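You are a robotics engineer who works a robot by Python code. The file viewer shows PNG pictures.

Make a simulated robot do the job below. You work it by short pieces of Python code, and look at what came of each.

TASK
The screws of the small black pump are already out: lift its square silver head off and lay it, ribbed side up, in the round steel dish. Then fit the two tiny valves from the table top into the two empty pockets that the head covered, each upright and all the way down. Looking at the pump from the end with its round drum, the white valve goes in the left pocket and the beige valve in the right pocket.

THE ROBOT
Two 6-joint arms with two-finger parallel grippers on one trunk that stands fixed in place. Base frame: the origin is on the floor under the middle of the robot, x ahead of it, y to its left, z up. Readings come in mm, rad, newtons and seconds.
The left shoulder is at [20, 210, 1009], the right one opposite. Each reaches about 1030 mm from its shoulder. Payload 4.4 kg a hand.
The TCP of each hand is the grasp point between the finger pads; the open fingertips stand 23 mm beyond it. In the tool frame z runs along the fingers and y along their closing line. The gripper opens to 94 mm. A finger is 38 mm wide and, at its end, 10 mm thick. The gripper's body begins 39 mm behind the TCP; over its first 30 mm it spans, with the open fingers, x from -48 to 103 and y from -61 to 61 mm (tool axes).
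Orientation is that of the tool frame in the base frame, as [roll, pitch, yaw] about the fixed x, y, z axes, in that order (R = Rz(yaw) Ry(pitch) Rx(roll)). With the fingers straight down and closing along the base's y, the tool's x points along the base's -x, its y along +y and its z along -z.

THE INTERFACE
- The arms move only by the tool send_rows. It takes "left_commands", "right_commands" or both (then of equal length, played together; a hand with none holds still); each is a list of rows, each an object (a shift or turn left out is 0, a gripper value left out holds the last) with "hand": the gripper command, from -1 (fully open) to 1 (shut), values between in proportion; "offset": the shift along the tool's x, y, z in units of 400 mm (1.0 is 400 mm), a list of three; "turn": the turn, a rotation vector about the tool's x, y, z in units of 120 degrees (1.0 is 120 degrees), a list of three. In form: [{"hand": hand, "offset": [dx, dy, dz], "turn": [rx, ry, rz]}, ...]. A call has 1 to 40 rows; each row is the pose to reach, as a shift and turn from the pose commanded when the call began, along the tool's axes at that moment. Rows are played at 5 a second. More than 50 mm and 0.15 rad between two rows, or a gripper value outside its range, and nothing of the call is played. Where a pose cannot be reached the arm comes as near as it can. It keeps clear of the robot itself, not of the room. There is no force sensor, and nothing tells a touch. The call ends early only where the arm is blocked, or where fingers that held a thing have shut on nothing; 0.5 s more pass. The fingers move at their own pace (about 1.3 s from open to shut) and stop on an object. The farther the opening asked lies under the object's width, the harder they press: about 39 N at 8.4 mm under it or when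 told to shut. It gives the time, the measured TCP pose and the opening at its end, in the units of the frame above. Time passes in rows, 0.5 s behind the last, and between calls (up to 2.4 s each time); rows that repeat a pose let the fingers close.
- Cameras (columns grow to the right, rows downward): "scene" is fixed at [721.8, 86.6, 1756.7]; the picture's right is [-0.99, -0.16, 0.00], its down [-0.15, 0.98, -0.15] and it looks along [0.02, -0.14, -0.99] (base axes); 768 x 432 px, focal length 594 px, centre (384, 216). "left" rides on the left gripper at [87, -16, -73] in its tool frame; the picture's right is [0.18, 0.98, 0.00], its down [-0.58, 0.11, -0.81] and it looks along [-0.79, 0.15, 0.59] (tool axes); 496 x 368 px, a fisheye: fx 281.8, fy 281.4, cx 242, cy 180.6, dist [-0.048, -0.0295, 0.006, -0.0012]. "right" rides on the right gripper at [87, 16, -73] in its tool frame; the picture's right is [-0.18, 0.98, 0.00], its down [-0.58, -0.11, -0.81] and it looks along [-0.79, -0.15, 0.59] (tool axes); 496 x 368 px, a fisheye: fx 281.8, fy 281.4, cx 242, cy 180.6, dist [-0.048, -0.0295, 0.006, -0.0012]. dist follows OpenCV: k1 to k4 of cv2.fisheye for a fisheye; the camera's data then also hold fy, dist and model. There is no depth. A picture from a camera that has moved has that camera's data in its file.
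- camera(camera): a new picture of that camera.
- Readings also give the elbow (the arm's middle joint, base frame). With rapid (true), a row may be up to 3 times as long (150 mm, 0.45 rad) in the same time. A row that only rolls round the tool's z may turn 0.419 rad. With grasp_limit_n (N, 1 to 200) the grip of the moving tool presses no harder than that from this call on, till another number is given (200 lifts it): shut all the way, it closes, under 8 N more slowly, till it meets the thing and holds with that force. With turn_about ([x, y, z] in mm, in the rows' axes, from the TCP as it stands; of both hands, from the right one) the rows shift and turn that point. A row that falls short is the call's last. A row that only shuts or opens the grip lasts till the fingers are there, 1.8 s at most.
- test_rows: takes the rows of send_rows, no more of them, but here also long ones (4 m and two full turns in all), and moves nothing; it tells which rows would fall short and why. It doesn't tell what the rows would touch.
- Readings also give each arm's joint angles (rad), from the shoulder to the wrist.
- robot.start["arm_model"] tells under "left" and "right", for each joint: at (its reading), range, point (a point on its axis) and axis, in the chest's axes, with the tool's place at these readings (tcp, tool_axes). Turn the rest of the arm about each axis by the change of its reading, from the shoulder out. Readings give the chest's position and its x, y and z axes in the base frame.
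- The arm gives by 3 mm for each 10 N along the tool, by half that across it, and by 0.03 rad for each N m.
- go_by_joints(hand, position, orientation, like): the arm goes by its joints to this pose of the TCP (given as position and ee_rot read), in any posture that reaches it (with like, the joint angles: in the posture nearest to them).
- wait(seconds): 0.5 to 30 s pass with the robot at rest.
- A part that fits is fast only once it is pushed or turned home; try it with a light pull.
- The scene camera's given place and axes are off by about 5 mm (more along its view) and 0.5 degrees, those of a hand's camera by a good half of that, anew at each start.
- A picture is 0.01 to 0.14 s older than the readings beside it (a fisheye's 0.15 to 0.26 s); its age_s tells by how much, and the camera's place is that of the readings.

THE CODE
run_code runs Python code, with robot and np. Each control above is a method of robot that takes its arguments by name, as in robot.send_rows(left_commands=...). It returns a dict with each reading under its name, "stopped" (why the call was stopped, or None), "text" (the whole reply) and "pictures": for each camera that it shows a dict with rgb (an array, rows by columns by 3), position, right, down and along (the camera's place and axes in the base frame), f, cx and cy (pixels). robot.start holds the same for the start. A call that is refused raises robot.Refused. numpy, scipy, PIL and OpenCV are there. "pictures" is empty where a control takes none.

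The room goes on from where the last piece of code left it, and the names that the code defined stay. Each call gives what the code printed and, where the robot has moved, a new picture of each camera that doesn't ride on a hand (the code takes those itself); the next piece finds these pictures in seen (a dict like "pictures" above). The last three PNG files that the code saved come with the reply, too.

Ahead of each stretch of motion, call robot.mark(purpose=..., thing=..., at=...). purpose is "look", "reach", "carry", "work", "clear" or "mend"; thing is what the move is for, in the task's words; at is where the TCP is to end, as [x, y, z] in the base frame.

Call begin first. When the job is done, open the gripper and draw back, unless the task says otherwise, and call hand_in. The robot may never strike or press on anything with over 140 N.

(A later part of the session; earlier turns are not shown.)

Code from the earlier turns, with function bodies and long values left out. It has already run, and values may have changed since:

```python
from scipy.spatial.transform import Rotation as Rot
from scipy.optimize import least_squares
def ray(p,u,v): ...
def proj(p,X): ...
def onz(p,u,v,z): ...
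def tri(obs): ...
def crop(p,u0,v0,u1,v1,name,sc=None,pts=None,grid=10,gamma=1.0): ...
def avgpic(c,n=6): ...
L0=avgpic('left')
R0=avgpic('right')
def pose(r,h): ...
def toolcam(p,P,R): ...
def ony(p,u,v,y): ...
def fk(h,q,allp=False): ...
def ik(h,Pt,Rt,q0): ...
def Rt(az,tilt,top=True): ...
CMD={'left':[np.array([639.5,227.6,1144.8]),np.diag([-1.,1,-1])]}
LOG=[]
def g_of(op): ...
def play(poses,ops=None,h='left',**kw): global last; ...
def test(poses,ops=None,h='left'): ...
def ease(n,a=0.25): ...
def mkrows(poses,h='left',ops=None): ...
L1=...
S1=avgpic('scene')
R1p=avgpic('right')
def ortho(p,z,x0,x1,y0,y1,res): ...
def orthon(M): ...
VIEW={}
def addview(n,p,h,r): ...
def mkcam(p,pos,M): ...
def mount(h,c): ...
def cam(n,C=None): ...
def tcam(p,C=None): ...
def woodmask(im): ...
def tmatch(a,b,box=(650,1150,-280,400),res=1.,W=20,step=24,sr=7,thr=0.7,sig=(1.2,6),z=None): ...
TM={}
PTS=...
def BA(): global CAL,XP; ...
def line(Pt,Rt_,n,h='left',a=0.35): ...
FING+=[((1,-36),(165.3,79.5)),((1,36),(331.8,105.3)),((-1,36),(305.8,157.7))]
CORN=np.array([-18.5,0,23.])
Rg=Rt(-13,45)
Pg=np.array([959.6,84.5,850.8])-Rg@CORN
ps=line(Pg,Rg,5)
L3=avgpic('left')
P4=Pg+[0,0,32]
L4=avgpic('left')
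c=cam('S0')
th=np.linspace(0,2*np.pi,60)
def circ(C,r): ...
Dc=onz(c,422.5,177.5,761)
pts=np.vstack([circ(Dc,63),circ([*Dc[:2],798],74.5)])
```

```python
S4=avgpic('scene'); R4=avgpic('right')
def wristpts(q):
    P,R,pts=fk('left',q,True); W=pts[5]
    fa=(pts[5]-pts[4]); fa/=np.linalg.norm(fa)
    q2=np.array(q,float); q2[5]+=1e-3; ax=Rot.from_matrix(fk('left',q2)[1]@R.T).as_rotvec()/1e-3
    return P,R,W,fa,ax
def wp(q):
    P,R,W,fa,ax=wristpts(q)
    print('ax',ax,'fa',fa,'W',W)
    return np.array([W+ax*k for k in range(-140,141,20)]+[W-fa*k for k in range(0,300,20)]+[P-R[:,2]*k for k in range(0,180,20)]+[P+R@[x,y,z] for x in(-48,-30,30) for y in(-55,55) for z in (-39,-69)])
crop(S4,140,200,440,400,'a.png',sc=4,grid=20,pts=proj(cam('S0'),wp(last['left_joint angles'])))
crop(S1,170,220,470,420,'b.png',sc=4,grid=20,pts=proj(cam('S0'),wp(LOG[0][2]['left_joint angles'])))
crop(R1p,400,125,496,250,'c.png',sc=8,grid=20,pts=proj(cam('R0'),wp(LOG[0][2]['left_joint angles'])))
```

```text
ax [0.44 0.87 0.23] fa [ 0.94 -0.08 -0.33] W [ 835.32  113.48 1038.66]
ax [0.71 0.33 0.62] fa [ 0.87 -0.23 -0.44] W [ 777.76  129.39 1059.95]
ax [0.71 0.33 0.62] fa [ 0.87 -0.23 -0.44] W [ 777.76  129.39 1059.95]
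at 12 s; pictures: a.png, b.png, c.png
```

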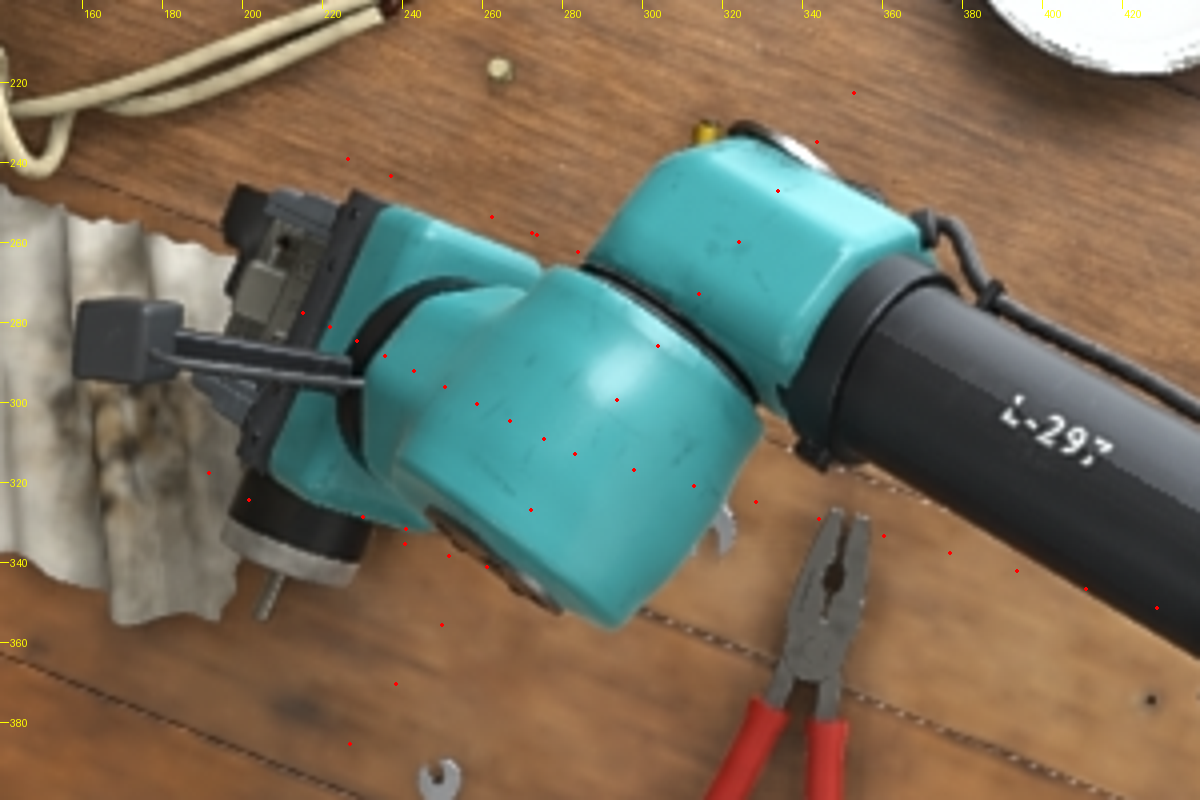

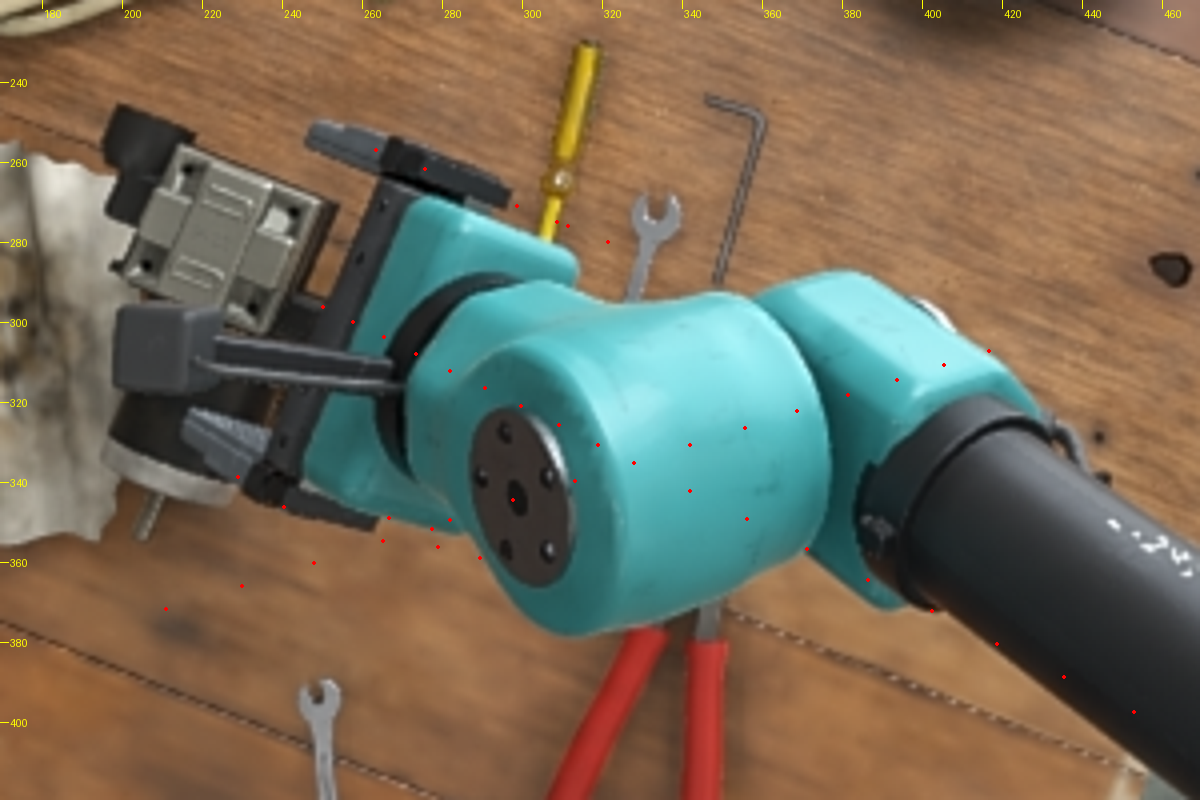

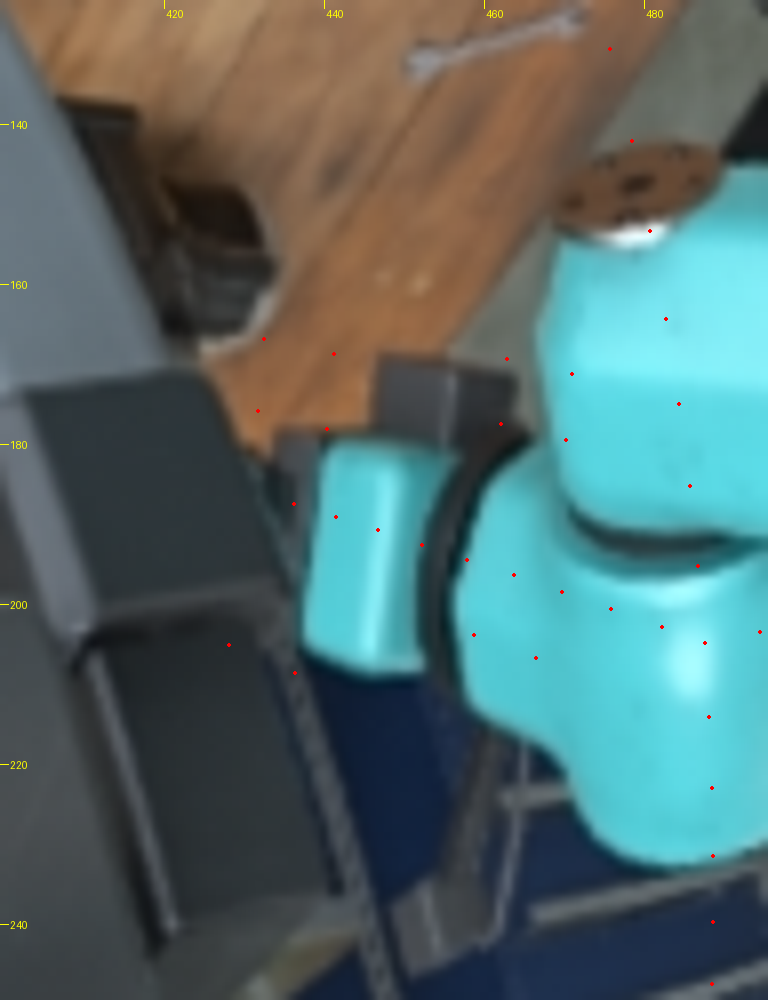

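```python
def fitcirc(obs,x0):
    cs={n:cam(n) for n in obs}
    def f(x): return [np.linalg.norm(onz(cs[n],u,v,x[2])[:2]-x[:2])-x[3] for n in obs for u,v in obs[n]]
    o=least_squares(f,x0); return o.x,np.sqrt(np.mean(o.fun**2))
print(fitcirc({'R0':[(292.3,69),(331,35.7),(371,67),(327,104),(300,92),(300,49.5),(360,45)],'S0':[(377.3,172.7),(470.1,172.7),(423.7,127.3),(423.7,218.3)],'L0':[(15.5,20),(39,49),(69.5,11),(22,39),(60,37.5)]},[687,-133,800,75]))
print(fitcirc({'R0':[(302,79.5),(311,87),(325,91),(338,89.5),(352,80.5),(360,68),(361,60),(357,49)],'S0':[(384.5,177),(422,139.5),(460.3,177),(395.5,150.5),(449.5,150.5),(449,204)],'L0':[(27.3,14),(30,28),(40,36.5),(29,0)]},[687,-133,765,63]))
def check(ps,q=None):
    q=np.array(q if q is not None else last['left_joint angles'])
    for p,r in ps:
        q,e=ik('left',p,r,q); P,R,W,fa,ax=wristpts(q); low=W-108*ax
        print(p,q,round(e,1),'link',low,round(low[2]-42*np.sqrt(1-ax[2]**2)))
    return q
Rd=Rt(-10,45); fd=np.array([np.cos(np.radians(-10)),np.sin(np.radians(-10)),0])
Pd=np.array([687.5,-132.8,0])+fd*8; Pd[2]=865
ps=line(Pd,Rd,14); q=check(ps); check([(Pd-[0,0,k],Rd) for k in (30,70)],q); test(ps)
```

```text
(array([ 687.26, -134.33,  799.5 ,   74.96]), np.float64(0.9569936710449712))
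(array([ 686.78, -133.81,  773.13,   63.  ]), np.float64(1.3497272072099076))
[953.55  82.74 911.61] [-0.19  1.24  0.    0.88 -0.7   0.35 -2.74] 0.0 link [ 780.07   20.66 1006.8 ] 966
[944.75  75.34 910.02] [-0.19  1.21  0.    0.97 -0.83  0.31 -2.6 ] 0.0 link [763.73  21.66 995.83] 957
[930.09  63.02 907.38] [-0.19  1.17  0.    1.1  -1.09  0.26 -2.33] 0.0 link [737.55  30.17 977.09] 941
[909.57  45.78 903.67] [-0.18  1.14  0.    1.24 -1.46  0.23 -1.95] 0.0 link [709.42  49.12 957.84] 926
[883.23  23.65 898.92] [-0.19  1.1   0.    1.35 -1.79  0.24 -1.6 ] 0.0 link [685.58  63.09 947.72] 918
[854.53  -0.46 893.74] [-0.2   1.08  0.    1.44 -2.01  0.27 -1.36] 0.0 link [663.73  63.09 944.28] 914
[825.84 -24.57 888.55] [-0.23  1.06  0.    1.52 -2.14  0.32 -1.19] 0.0 link [641.63  53.69 942.76] 911
[797.14 -48.68 883.37] [-0.26  1.05  0.    1.59 -2.22  0.37 -1.07] 0.0 link [618.47  39.09 941.4 ] 908
[768.45 -72.79 878.19] [-0.3   1.04  0.    1.66 -2.27  0.43 -0.98] 0.0 link [594.36  21.51 939.79] 906
[742.14 -94.89 873.44] [-0.34  1.04  0.    1.71 -2.29  0.48 -0.91] 0.0 link [571.62   3.8  938.07] 903
[ 721.67 -112.1   869.75] [-0.37  1.04  0.    1.75 -2.29  0.51 -0.87] 0.0 link [553.62 -10.68 936.59] 901
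[ 707.05 -124.38  867.11] [-0.4   1.05  0.    1.78 -2.29  0.54 -0.84] 0.0 link [540.62 -21.31 935.46] 900
[ 698.29 -131.75  865.52] [-0.41  1.05  0.    1.79 -2.29  0.55 -0.82] 0.0 link [532.79 -27.77 934.77] 899
[ 695.38 -134.19  865.  ] [-0.42  1.05  0.    1.79 -2.29  0.56 -0.82] 0.0 link [530.19 -29.92 934.53] 899
[ 695.38 -134.19  835.  ] [-0.4   1.1   0.    1.78 -2.36  0.58 -0.76] 0.0 link [533.7  -26.41 907.39] 871
[ 695.38 -134.19  795.  ] [-0.37  1.16  0.    1.75 -2.43  0.6  -0.7 ] 0.0 link [537.67 -22.86 870.67] 833
every row is in reach
at 12 s; pictures: scene
```

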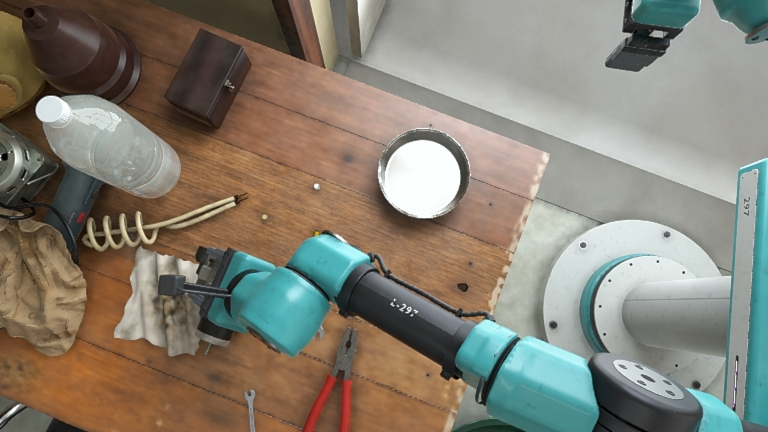

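```python
Pd=np.array([687.2,-133.7,0])+fd*7; Pd[2]=860
robot.mark(purpose='carry',thing='square silver head to the round steel dish',at=Pd.tolist())
play(line(Pd,Rd,16))
L5=avgpic('left'); addview('L5',L5,'left',last); S5=avgpic('scene'); R5=avgpic('right')
crop(L5,0,0,496,368,'a.png',sc=2,grid=50,pts=proj(cam('L5'),circ([687.2,-133.7,799.5],75)))
crop(S5,190,240,270,320,'b.png',sc=12,gamma=.55)
crop(R5,270,10,430,170,'c.png',sc=6)
```

```text
t 15.2 stopped stopped in row 14 (left hand): the held thing left the tool; the commanded pose is now the measured one pos [ 702.8 -124.5  861.8] err [ 8.71 10.42  1.8 ] roterr(mrad) [ 0.83 -1.77 -0.34] open 25.4 q [-0.398, 1.051, 0.0, 1.782, -2.307, 0.55, -0.822]
t: 15.2
left_position: [702.8, -124.5, 861.8]
left_ee_rot: [-3.14, -0.787, -0.176]
left_opening: 25.4
left_joint angles: [-0.398, 1.051, 0.0, 1.782, -2.307, 0.55, -0.822]
left_elbow: [412.5, 121.8, 1248.8]
right_position: [499.9, -265.3, 1145.0]
right_ee_rot: [3.142, -0.002, -3.14]
right_opening: 93.9
right_joint angles: [-0.251, 0.19, 0.0, 1.932, -0.375, 1.138, 0.431]
right_elbow: [144.5, -335.0, 1444.7]
left joints allow a turn about the tool's z of: [2.094, -3.84]
chest position: [-1.0, 0.4, 1008.9]
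chest axes: [[1.0, 0.0001, 0.0], [-0.0001, 1.0, 0.0], [0.0, 0.0, 1.0]]
stopped in row 14 (left hand): the held thing left the tool; the commanded pose is now the measured one
at 16 s; pictures: scene, a.png, b.png, c.png
```

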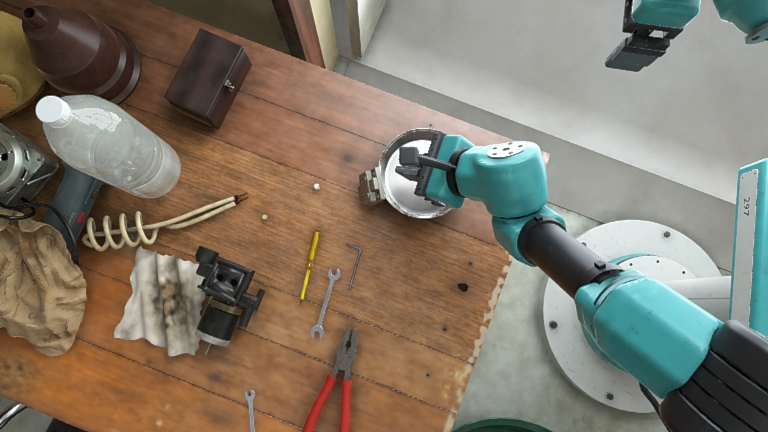

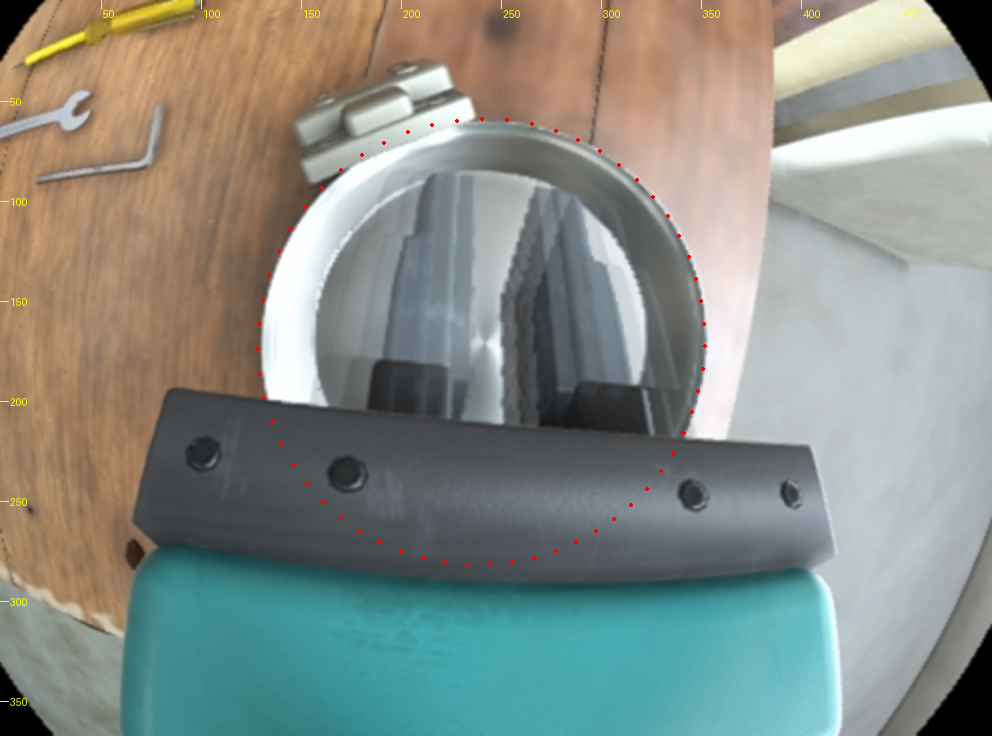

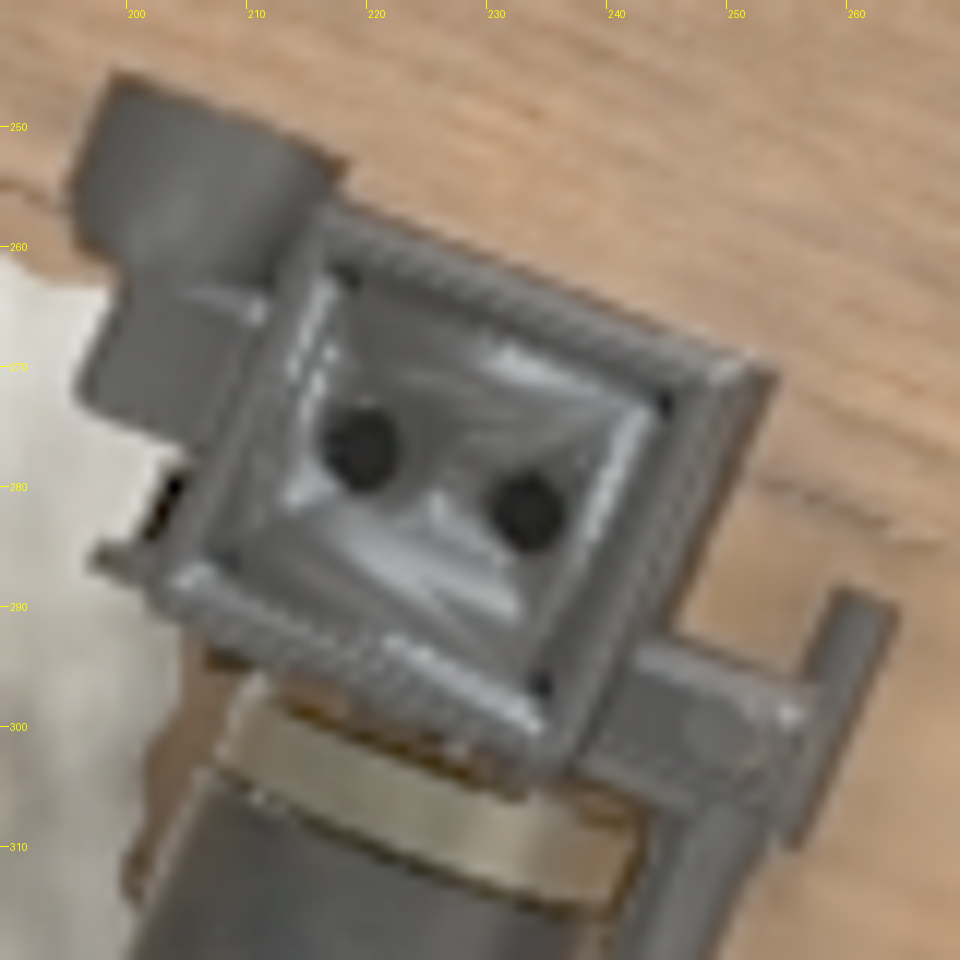

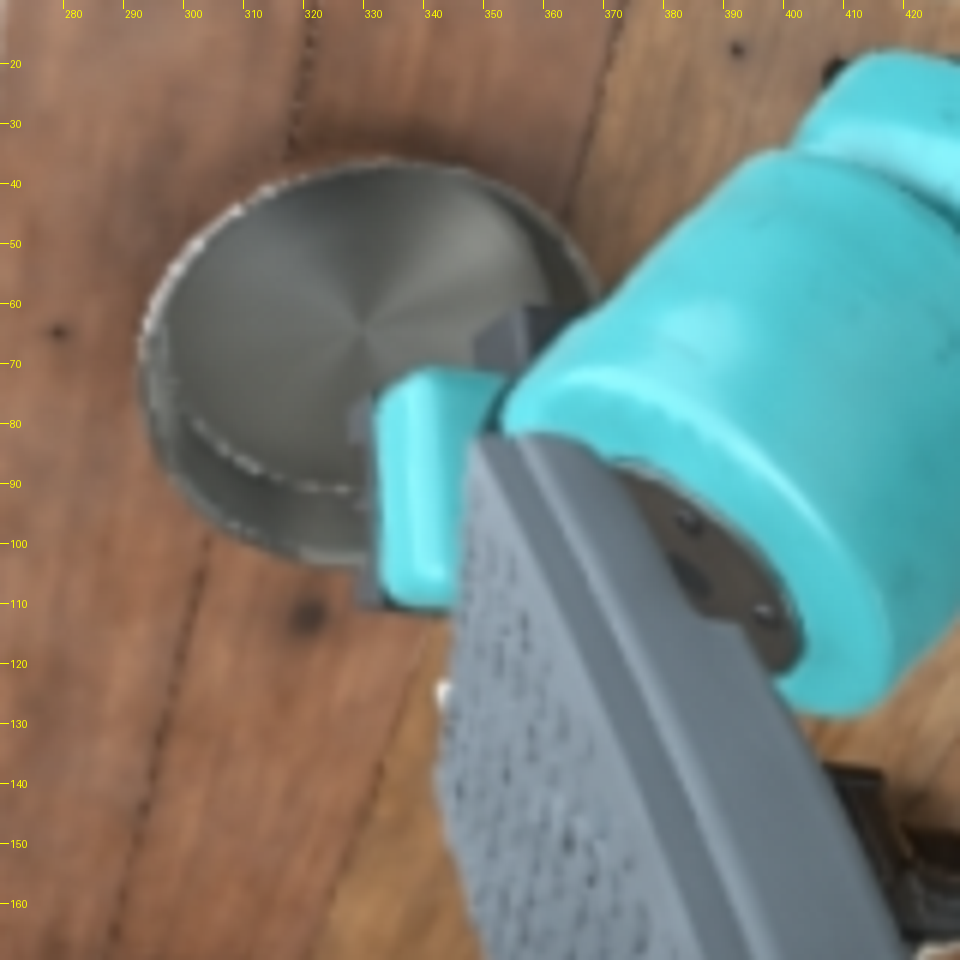

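```python
r=robot.camera(camera='left'); print(r['text'])
last=r if 'left_position' in r else last
L5=avgpic('left'); addview('L5',L5,'left',last); S5=avgpic('scene')
crop(L5,0,0,496,368,'a.png',sc=2,grid=50)
crop(L5,130,15,255,110,'b.png',sc=9)
crop(S5,345,155,405,220,'c.png',sc=14,gamma=.7,grid=5)
```

```text
taken
at 16 s; pictures: a.png, b.png, c.png
```

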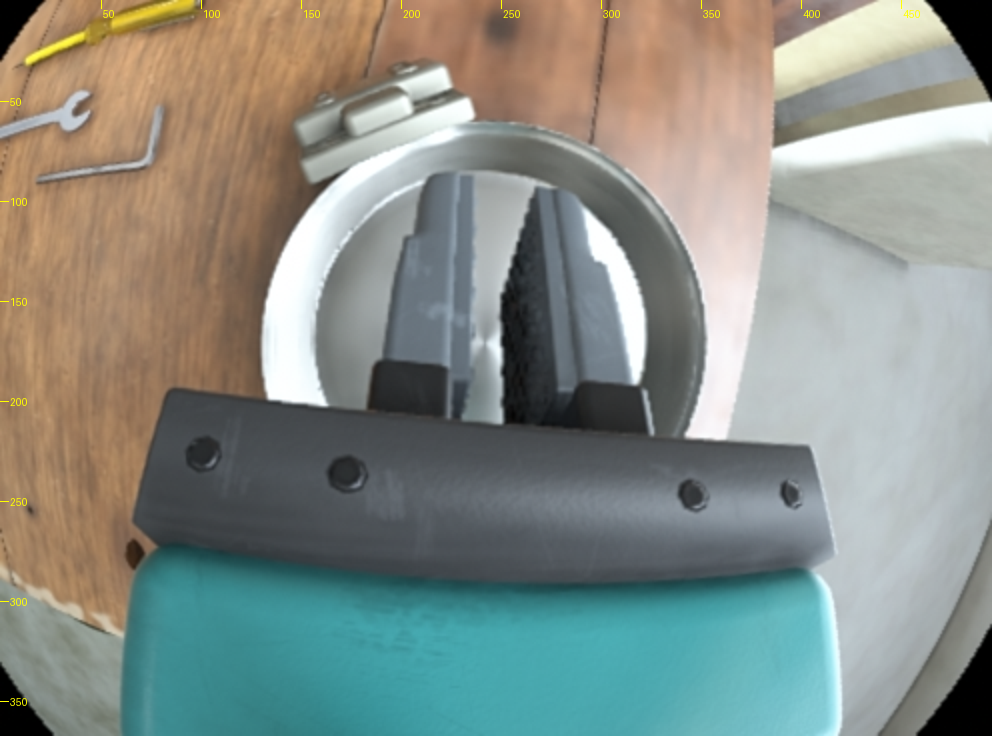

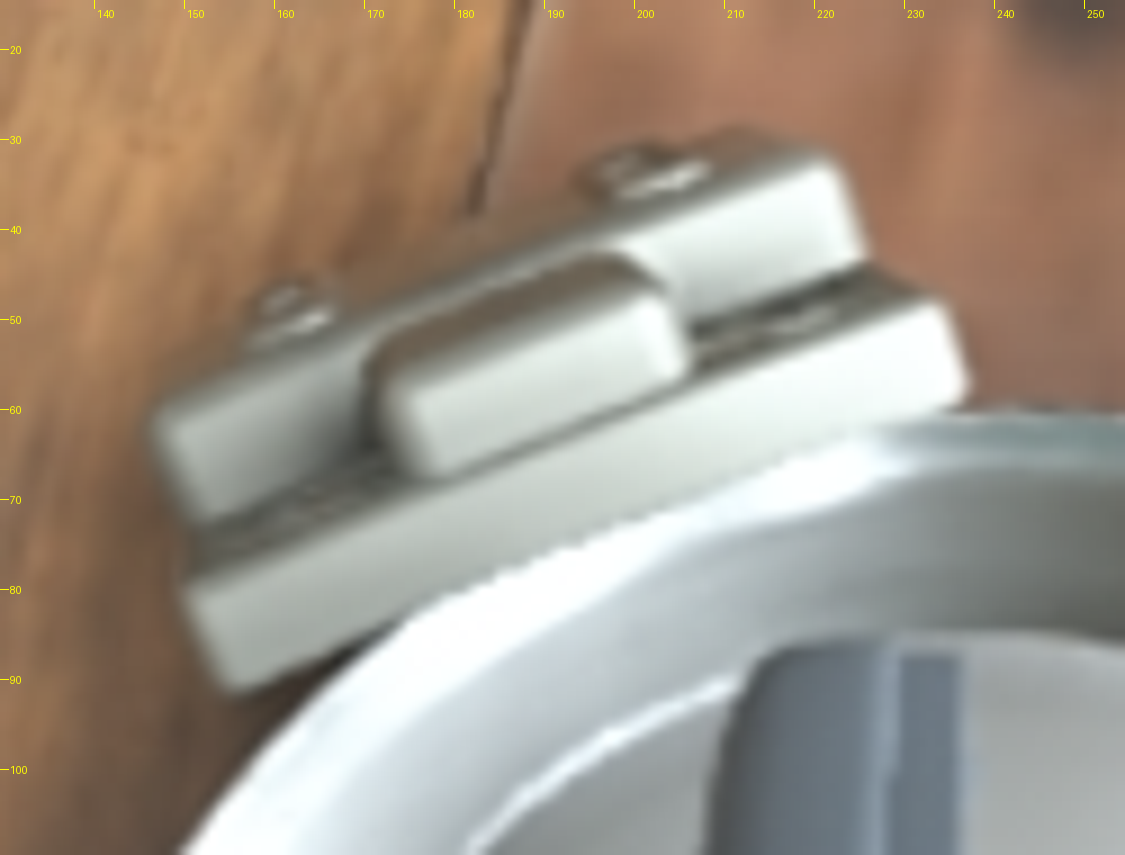

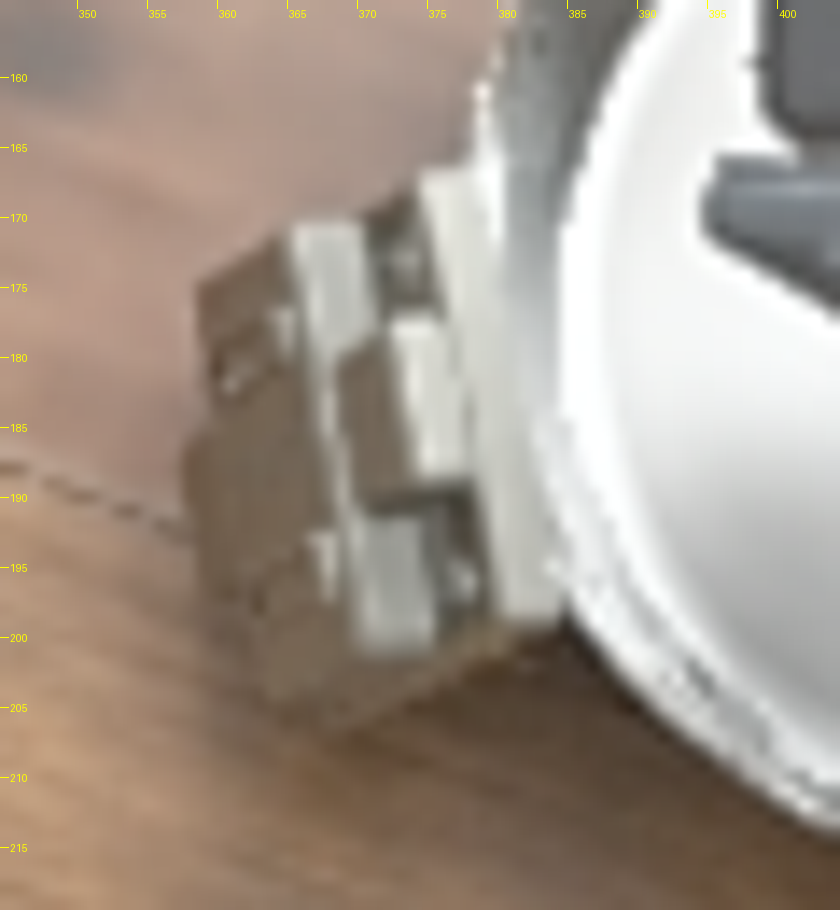

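```python
CMD['left']=list(pose(last,'left'))
for a,b in [('S0','L5'),('R0','L5'),('L0','L5')]: TM[a,b]=tmatch(a,b,box=(560,950,-280,150),sig=(1.5,6),step=18,W=16)
PTS['allen_end'].append(('L5',18.5,89.7)); PTS['dishc']=[('R0',330,64.5),('L5',243,172.5)]
PTS['h1'].append(('L3',281.3,112.2)); PTS['h2'].append(('L3',270.3,196.8)); PTS['h3'].append(('L3',195,189.3)); PTS['h4'].append(('L3',205.2,101.8))
for a,b in [('L2','L3'),('L2','L4')]: TM[a,b]=tmatch(a,b,sig=(1.,6),step=22,W=16)
BA()
HO=[('L5',(28.5,26.7,0),(155,92)),('L5',(28.5,-26.7,0),(237.3,58.3)),('L5',(28.5,26.7,7.5),(149.8,80.3)),('L5',(28.5,-26.7,7.5),(233.8,47.6)),
('L5',(12.5,26.7,7.5),(151.3,73.3)),('L5',(12.5,-26.7,7.5),(226,42.7)),('L5',(12.5,26.7,16.5),(146,61)),('L5',(12.5,-26.7,16.5),(221.5,31)),
('S0',(28.5,-26.7,7.5),(374.5,166.7)),('S0',(28.5,26.7,7.5),(380,199)),('S0',(12.5,-26.7,16.5),(365.3,170.3)),('S0',(12.5,26.7,16.5),(370,201)),('S0',(-12.5,-26.7,16.5),(358.5,175)),('S0',(-12.5,26.7,16.5),(363,205))]
def hframe(az,el):
    az=np.radians(az); el=np.radians(el); f=np.array([np.cos(az),np.sin(az),0]); up=np.array([0,0,1.]); l=np.cross(up,f)
    return np.stack([-f*np.cos(el)+up*np.sin(el),l,f*np.sin(el)+up*np.cos(el)],1)
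cs={n:cam(n) for n in VIEW}
def f(x): 
    M=hframe(x[3],x[4]); return np.concatenate([proj(cs[n],x[:3]+M@np.array(m))-uv for n,m,uv in HO])
o=least_squares(f,[765,-105,785,18,63]); HX=o.x; print(HX,o.fun); M=hframe(*HX[3:])
print('low edge',HX[:3]+M@[-28.5,0,0],'top',HX[:3]+M@[28.5,0,0])
print(fitcirc({'L5':[(131,172),(352.5,170),(242,60.5),(177,82),(136,200),(343,217)]},[687,-133,799.5,75]))
```

```text
S0 L5 52
R0 L5 45
L0 L5 21
L2 L3 39
L2 L4 61
rms [1.07, 0.59, 0.32, 1.2]
{'left': array([-3.57,  0.27, -0.01,  3.63,  5.28,  5.11]), 'right': array([-0.59,  1.3 ,  2.11, -0.2 , -1.01, -1.06]), 'scene': array([ -0.17,   0.36, -14.26,  -2.3 ,   2.29,  -6.74]), 'zt': np.float64(758.6348529468553), 'w': np.float64(18.04239797860618), 'tip': np.float64(22.93518416355608)} sd left [0.21 0.14 0.51 0.88 0.82 1.05] zt 0.6536218950808289
{'L0': array([-0.73,  0.03,  0.59,  1.48, -0.45, -1.69]), 'R0': array([ 0.03,  0.07, -0.12, -0.03, -0.14,  0.05]), 'L1': array([ 0.84, -0.74,  0.9 ,  0.49, -0.57,  3.09]), 'L2': array([-0.81, -0.26, -0.63,  0.26,  1.  ,  6.18]), 'L3': array([-0.28,  0.4 ,  0.57, -0.73, -1.05, -3.06]), 'L4': array([ 0.01,  0.18, -1.54, -0.43,  0.1 , -3.  ]), 'L5': array([ 0.93,  0.31,  0.32,  0.5 , -0.78, -2.61])}
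h1 [976.46  60.74 854.2 ] [0.5  0.49 1.55]
h2 [934.3   70.63 855.12] [0.45 0.38 1.2 ]
h3 [942.75 107.71 854.16] [0.45 0.33 1.26]
h4 [984.94  97.97 854.59] [0.56 0.34 1.75]
sd [853.79  95.86 765.47] [0.56 0.53 1.24]
beige [937.06 -27.29 770.72] [0.7  1.1  2.54]
allen_end [779.83  71.3  761.29] [0.58 0.64 1.12]
allen_corner [773.75   1.55 759.8 ] [0.82 0.69 1.54]
plier_hole [766.6  155.31 772.19] [0.83 0.69 1.66]
slotL [962.74  97.94 864.65] [0.51 0.37 1.66]
slotR [956.82  69.91 862.31] [0.49 0.49 1.73]
ribNR [941.71  61.87 864.84] [0.47 0.53 1.64]
ribFR [966.02  56.04 862.71] [0.53 0.61 1.82]
cNR [926.45  64.61 856.  ] [0.49 0.52 1.72]
cFR [981.82  51.27 853.23] [0.65 0.71 2.11]
cFL [993.61 103.93 854.35] [0.73 0.4  2.05]
cNL [936.73 116.82 853.38] [0.48 0.38 1.7 ]
rib2NR [930.77  80.52 861.09] [0.48 0.42 1.62]
fit [923.18 108.89 844.87] [0.5  0.37 1.81]
lug [1003.53   99.73  837.2 ] [0.87 0.41 2.44]
shaft [986.56 203.73 788.96] [0.7  0.87 2.27]
box [1008.77   81.38  839.02] [0.96 0.5  2.55]
dishc [ 687.02 -134.72  772.89] [0.58 0.58 1.59]
[ 767.16 -100.56  781.34   19.29   59.11] [-0.06 -1.05 -0.31 -0.12  0.42  0.26 -0.12 -0.17 -1.06  0.45  1.03  0.54 -0.89  1.07  1.68  0.25 -0.65  0.32 -0.03  0.13 -1.02 -0.22  0.27  0.93 -1.44 -0.61 -0.14  0.6 ]
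low edge [780.97 -95.73 756.88] top [ 753.35 -105.39  805.8 ]
(array([ 713.98, -110.64,  973.07,    0.  ]), np.float64(3.3475741741617695e-07))
at 16 s; pictures: none, as the robot has not moved
```

```python
Hc=HX[:3]+[0,0,1]; Cg=Hc+M@[-2,0,0]
for t0 in [-16,-12,-9,-6,-3,0]:
    Rr=Rt(HX[3],t0); Pr=Cg-Rr@CORN
    for dz in (0,45,70):
        q,e=ik('left',Pr+[0,0,dz],Rr,[-.4,1.3,0,.8,-.4,1.2,-2.5]); print(t0,Pr+[0,0,dz],q,round(e,1))
for az in (19,5,-10):
  for tf in (50,55):
    check([(np.array([690,-134,802.]),Rt(az,tf))])
```

```text
-16 [790.9  -92.25 797.63] [-0.39  1.64  0.    0.22 -0.13  1.59 -2.36] 17.6
-16 [790.9  -92.25 842.63] [-0.4   1.59  0.    0.22 -0.13  1.64 -2.35] 16.9
-16 [790.9  -92.25 867.63] [-0.41  1.56  0.    0.22 -0.13  1.67 -2.34] 17.3
-12 [789.72 -92.66 799.28] [-0.4   1.64  0.    0.23 -0.18  1.55 -2.35] 8.2
-12 [789.72 -92.66 844.28] [-0.41  1.59  0.    0.23 -0.17  1.6  -2.34] 7.6
-12 [789.72 -92.66 869.28] [-0.42  1.56  0.    0.23 -0.17  1.63 -2.34] 8.2
-9 [788.77 -93.   800.45] [-0.4   1.64  0.    0.24 -0.21  1.52 -2.34] 1.1
-9 [788.77 -93.   845.45] [-0.42  1.59  0.    0.24 -0.21  1.58 -2.33] 0.6
-9 [788.77 -93.   870.45] [-0.43  1.56  0.    0.24 -0.2   1.6  -2.33] 1.3
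-6 [787.76 -93.35 801.56] [-0.41  1.53  0.    0.51 -0.25  1.34 -2.29] 0.0
-6 [787.76 -93.35 846.56] [-0.43  1.47  0.    0.51 -0.25  1.39 -2.29] 0.0
-6 [787.76 -93.35 871.56] [-0.44  1.45  0.    0.5  -0.24  1.43 -2.29] 0.0
-3 [786.7  -93.72 802.62] [-0.42  1.47  0.    0.64 -0.3   1.23 -2.25] 0.0
-3 [786.7  -93.72 847.62] [-0.44  1.42  0.    0.64 -0.29  1.29 -2.25] 0.0
-3 [786.7  -93.72 872.62] [-0.45  1.39  0.    0.63 -0.29  1.32 -2.25] 0.0
0 [785.59 -94.11 803.62] [-0.43  1.43  0.    0.74 -0.35  1.14 -2.2 ] 0.0
0 [785.59 -94.11 848.62] [-0.44  1.38  0.    0.74 -0.34  1.2  -2.21] 0.0
0 [785.59 -94.11 873.62] [-0.45  1.35  0.    0.73 -0.33  1.23 -2.21] 0.0
[ 690. -134.  802.] [-0.51  1.23  0.    1.71 -1.94  0.94 -0.62] 0.0 link [ 495.16 -107.9   867.94] 830
[ 690. -134.  802.] [-0.51  1.24  0.    1.71 -2.02  1.02 -0.56] 0.0 link [ 492.11 -105.17  856.78] 819
[ 690. -134.  802.] [-0.44  1.19  0.    1.77 -2.23  0.83 -0.61] 0.0 link [507.39 -61.36 868.12] 830
[ 690. -134.  802.] [-0.44  1.2   0.    1.78 -2.31  0.92 -0.55] 0.0 link [505.36 -57.64 857.42] 819
[ 690. -134.  802.] [-0.37  1.16  0.    1.78 -2.54  0.69 -0.61] 0.0 link [532.88 -16.22 868.59] 831
[ 690. -134.  802.] [-0.36  1.17  0.    1.79 -2.64  0.79 -0.54] 0.0 link [532.21 -11.87 858.39] 820
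at 16 s; pictures: none, as the robot has not moved
```

```python
Rr=Rt(HX[3],-6); Pr=Cg-Rr@CORN
Pp=Pr+[0,0,52]
ps=line(Pp,Rr,13); check(ps); t=robot.test_rows(left_commands=mkrows(ps+[(Pr,Rr)])); print(t['text'])
if 'fall short' not in t['text']:
    robot.mark(purpose='mend',thing='square silver head, fallen against the dish',at=Pp.tolist())
    play(ps,ops=[74]*13)
    robot.camera(camera='left')
    L6=avgpic('left'); addview('L6',L6,'left',last)
    hp=np.array([[a,b,n] for a in(-28.5,28.5) for b in(-26.7,26.7) for n in(0,7.5)]+[[a,b,16.5] for a in(-12.5,12.5) for b in(-26.7,26.7)]+[[a,b,7] for a in(-21.6,21.6) for b in(-19,19)])
    crop(L6,0,0,496,368,'a.png',sc=2,grid=50)
    crop(L6,170,10,340,160,'b.png',sc=6,pts=proj(cam('L6'),HX[:3]+hp@M.T))
```

```text
[ 703.91 -124.09  861.69] [-0.4   1.05  0.    1.78 -2.29  0.54 -0.83] 0.0 link [537.68 -22.   931.97] 896
[ 707.23 -122.87  861.37] [-0.4   1.05  0.    1.77 -2.2   0.52 -0.89] 0.0 link [538.25 -27.65 934.66] 899
[ 712.77 -120.85  860.83] [-0.41  1.05  0.    1.74 -2.04  0.49 -0.99] 0.0 link [539.11 -39.22 939.42] 904
[ 720.51 -118.01  860.08] [-0.43  1.06  0.    1.7  -1.78  0.46 -1.18] 0.0 link [541.35 -60.95 947.52] 912
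[ 730.23 -114.44  859.14] [-0.46  1.08  0.    1.61 -1.39  0.46 -1.48] 0.0 link [551.06 -97.4  962.13] 925
[ 740.29 -110.76  858.17] [-0.48  1.12  0.    1.48 -1.    0.54 -1.79] 0.0 link [ 575.99 -135.59  982.24] 943
[ 750.34 -107.07  857.19] [-0.49  1.16  0.    1.32 -0.72  0.67 -2.01] 0.0 link [ 611.66 -160.99 1001.64] 961
[ 760.4  -103.38  856.22] [-0.48  1.21  0.    1.16 -0.53  0.83 -2.14] 0.0 link [ 649.94 -174.31 1016.77] 975
[770.11 -99.82 855.28] [-0.46  1.27  0.    0.98 -0.4   1.   -2.22] 0.0 link [ 686.7  -180.13 1027.32] 985
[777.84 -96.99 854.53] [-0.45  1.34  0.    0.82 -0.32  1.15 -2.25] 0.0 link [ 715.44 -181.62 1033.28] 991
[783.36 -94.96 853.99] [-0.44  1.4   0.    0.67 -0.28  1.28 -2.27] 0.0 link [ 735.76 -181.5  1036.35] 994
[786.66 -93.75 853.67] [-0.43  1.44  0.    0.56 -0.25  1.37 -2.28] 0.0 link [ 747.99 -181.11 1037.74] 996
[787.76 -93.35 853.56] [-0.43  1.46  0.    0.51 -0.25  1.4  -2.29] 0.0 link [ 752.11 -180.96 1038.12] 996
every row is in reach
t 18.9 stopped None pos [788.7 -94.3 852.5] err [ 0.94 -0.95 -1.06] roterr(mrad) [-0.32 -0.87  0.36] open 73.6 q [-0.431, 1.47, 0.0, 0.496, -0.244, 1.408, -2.288]
at 19 s; pictures: scene, a.png, b.png
```

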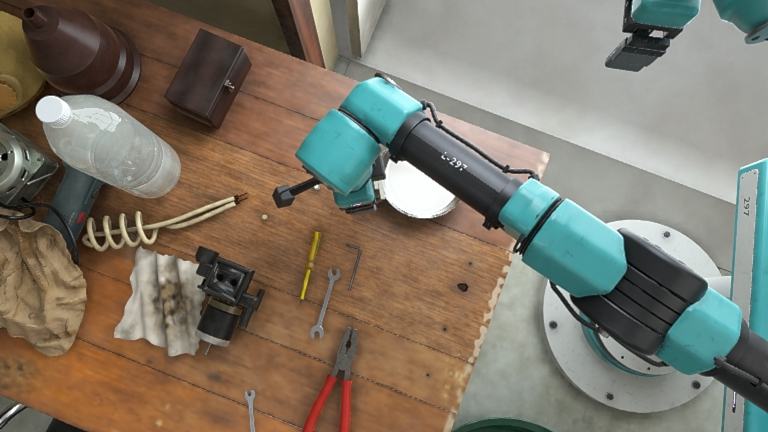

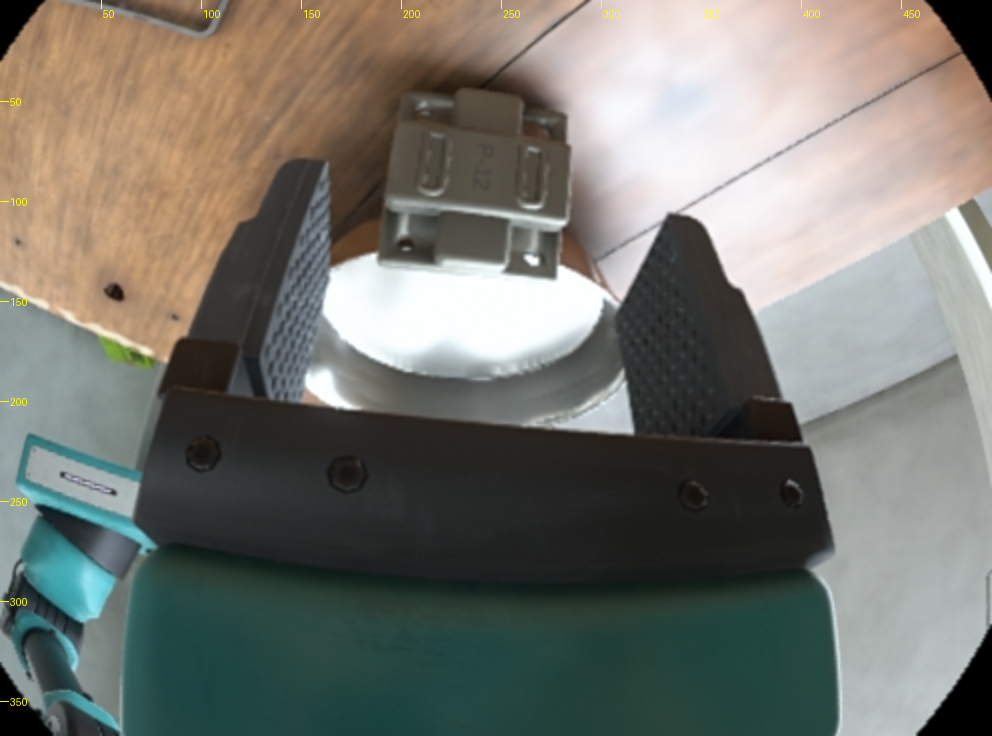

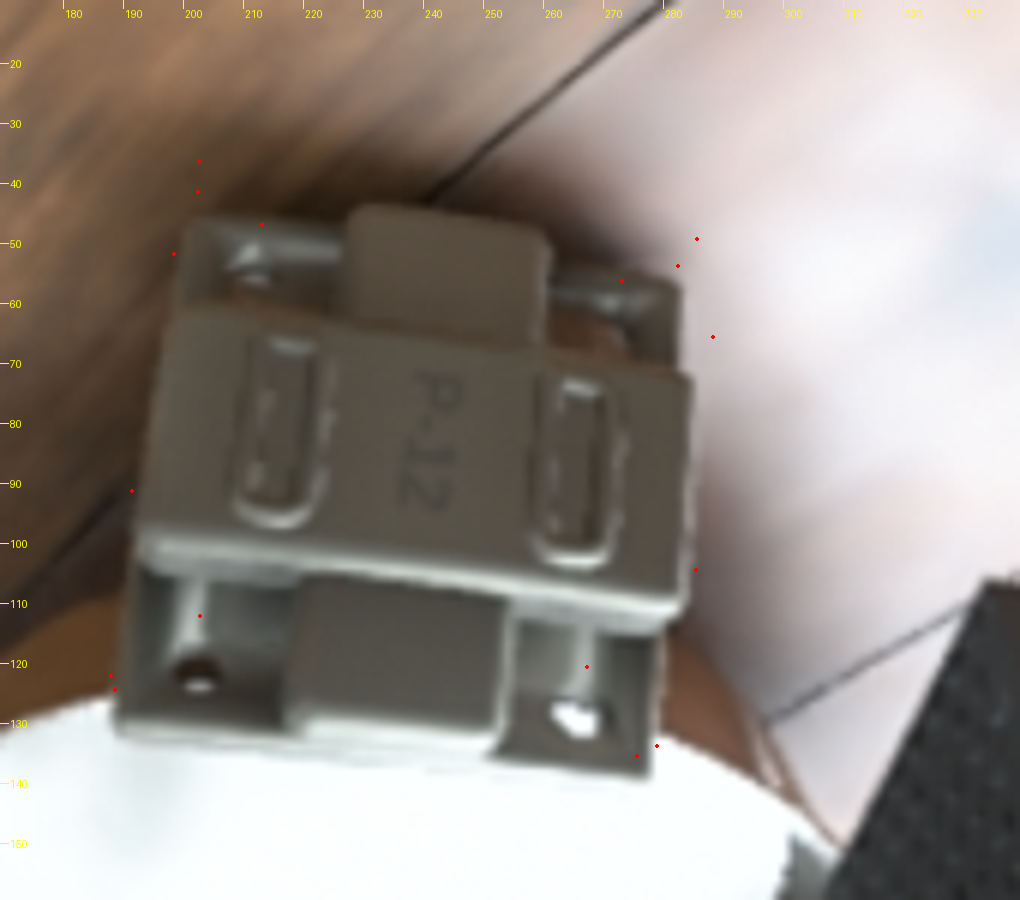

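```python
PTS['knotA']=[('S0',462.5,286.7),('R0',409,23),('L6',56.5,145),('L5',66.5,276)]
PTS['allen_corner']+=[('L6',103.5,15.5),('L5',75,80)]
for a,b in [('L5','L6'),('S0','L6')]: TM[a,b]=tmatch(a,b,box=(560,950,-280,150),sig=(1.3,6),step=16,W=16)
BA()
HO+=[('L6',(-28.5,26.7,7.5),(200,45.3)),('L6',(-28.5,-26.7,7.5),(283.3,56.3)),('L6',(28.5,26.7,0),(188.6,132)),('L6',(28.5,-26.7,7.5),(278,139.3)),('L6',(21.6,19,7),(202.2,121.8)),('L6',(21.6,-19,7),(266.3,129)),('L6',(-12.5,-26.7,16.5),(285.5,71.8)),('L6',(12.5,-26.7,16.5),(283.7,111)),('L6',(12.5,26.7,16.5),(192,99))]
cs={n:cam(n) for n in VIEW}
def f(x): 
    M=hframe(x[3],x[4]); return np.concatenate([proj(cs[n],x[:3]+M@(np.array(m)*x[5:8]))-uv for n,m,uv in HO])
o=least_squares(f,[765,-105,785,18,63,1,1,1]); HX=o.x[:5]; print(o.x,o.fun); M=hframe(*HX[3:])
print('low edge',HX[:3]+M@[-28.5*o.x[5],0,0],'top',HX[:3]+M@[28.5*o.x[5],0,0])
```

```text
L5 L6 39
S0 L6 52
rms [1.19, 0.56, 0.47, 1.3]
{'left': array([-3.34,  0.34, -0.74,  3.81,  5.49,  6.09]), 'right': array([-0.03,  1.03,  1.64, -0.27, -1.18, -1.31]), 'scene': array([ -0.88,  -0.72, -13.45,  -1.37,   2.15,  -6.41]), 'zt': np.float64(759.1908322524757), 'w': np.float64(18.09941456159248), 'tip': np.float64(22.458500344396633)} sd left [0.2  0.14 0.45 0.79 0.78 0.98] zt 0.5798815074800037
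{'L0': array([-1.06, -0.13,  0.72,  1.92, -0.42, -0.53]), 'R0': array([ 0.  ,  0.06, -0.09, -0.01, -0.16,  0.09]), 'L1': array([ 0.64, -0.92,  0.86, -0.05, -0.34,  3.64]), 'L2': array([-1.  , -0.44, -0.66, -0.3 ,  1.24,  6.71]), 'L3': array([-0.45,  0.22,  0.52, -1.26, -0.85, -2.59]), 'L4': array([-0.17,  0.  , -1.58, -0.98,  0.32, -2.51]), 'L5': array([ 0.71, -0.03,  0.21,  0.2 , -0.74, -1.6 ]), 'L6': array([ 1.34,  1.25,  0.1 , -0.5 , -0.8 , -5.38])}
h1 [975.97  60.63 854.7 ] [0.46 0.49 1.53]
h2 [933.78  70.53 855.64] [0.41 0.38 1.17]
h3 [942.25 107.63 854.71] [0.4  0.32 1.23]
h4 [984.46  97.89 855.13] [0.52 0.34 1.73]
sd [853.27  95.78 766.02] [0.53 0.52 1.2 ]
beige [936.57 -27.43 771.18] [0.67 1.09 2.52]
allen_end [779.25  71.18 761.88] [0.54 0.63 1.08]
allen_corner [772.71   1.21 761.18] [0.43 0.44 0.79]
plier_hole [766.03 155.19 772.75] [0.81 0.68 1.63]
slotL [962.23  97.86 865.24] [0.46 0.36 1.64]
slotR [956.31  69.82 862.89] [0.45 0.49 1.71]
ribNR [941.2   61.78 865.41] [0.42 0.52 1.62]
ribFR [965.52  55.95 863.29] [0.48 0.6  1.8 ]
cNR [925.93  64.53 856.57] [0.45 0.51 1.7 ]
cFR [981.32  51.18 853.81] [0.61 0.7  2.1 ]
cFL [993.11 103.86 854.94] [0.7  0.39 2.04]
cNL [936.22 116.75 853.96] [0.43 0.37 1.68]
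rib2NR [930.26  80.45 861.67] [0.43 0.41 1.6 ]
fit [922.67 108.82 845.45] [0.46 0.37 1.79]
lug [1003.04   99.65  837.79] [0.85 0.4  2.42]
shaft [986.07 203.69 789.58] [0.68 0.87 2.25]
box [1008.28   81.3   839.61] [0.93 0.5  2.54]
dishc [ 686.5  -134.94  773.45] [0.53 0.54 1.56]
knotA [596.33  37.61 758.85] [0.73 0.6  0.89]
[ 764.66 -100.86  784.89   19.8    60.82    0.99    0.98    1.05] [-0.1  -0.15 -0.8   0.16 -0.06  0.35 -1.06 -0.71 -1.31  1.12  0.21  0.69 -1.59  0.89  0.37 -0.45 -0.32  0.46  0.47 -0.37 -0.74  0.04  0.72  0.55 -0.73 -0.34  0.74  0.23  2.22 -0.24  0.02  0.2   1.02
  0.82 -0.24  1.29  1.09 -1.46 -0.15 -1.15  0.8   0.62  0.3   0.08 -0.14  0.42]
low edge [777.64 -96.19 760.18] top [ 751.68 -105.54  809.59]
at 19 s; pictures: none, as the robot has not moved
```

```python
Hc=HX[:3]-[0,0,.4]; Cg=Hc+M@[-3,0,-0.3]
Rr=Rt(HX[3],-7); Pr=Cg-Rr@CORN; print(Pr)
ps=line(Pr,Rr,6); t=robot.test_rows(left_commands=mkrows(ps)); print(t['text'])
if 'fall short' not in t['text']:
    robot.mark(purpose='mend',thing='square silver head, fallen against the dish',at=Pr.tolist())
    play(ps+[ps[-1]],ops=[70]*6+[0],grasp_limit_n=200)
    robot.camera(camera='left')
    L7=avgpic('left')
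    crop(L7,120,40,365,240,'b.png',sc=4,gamma=.75)
```

```text
[785.7  -93.29 802.29]
every row is in reach
t 21.5 stopped None pos [787.3 -94.  801.5] err [ 1.6  -0.71 -0.79] roterr(mrad) [2.14 1.65 2.13] open 53.1 q [-0.41, 1.545, 0.0, 0.456, -0.237, 1.384, -2.288]
at 22 s; pictures: scene, b.png
```

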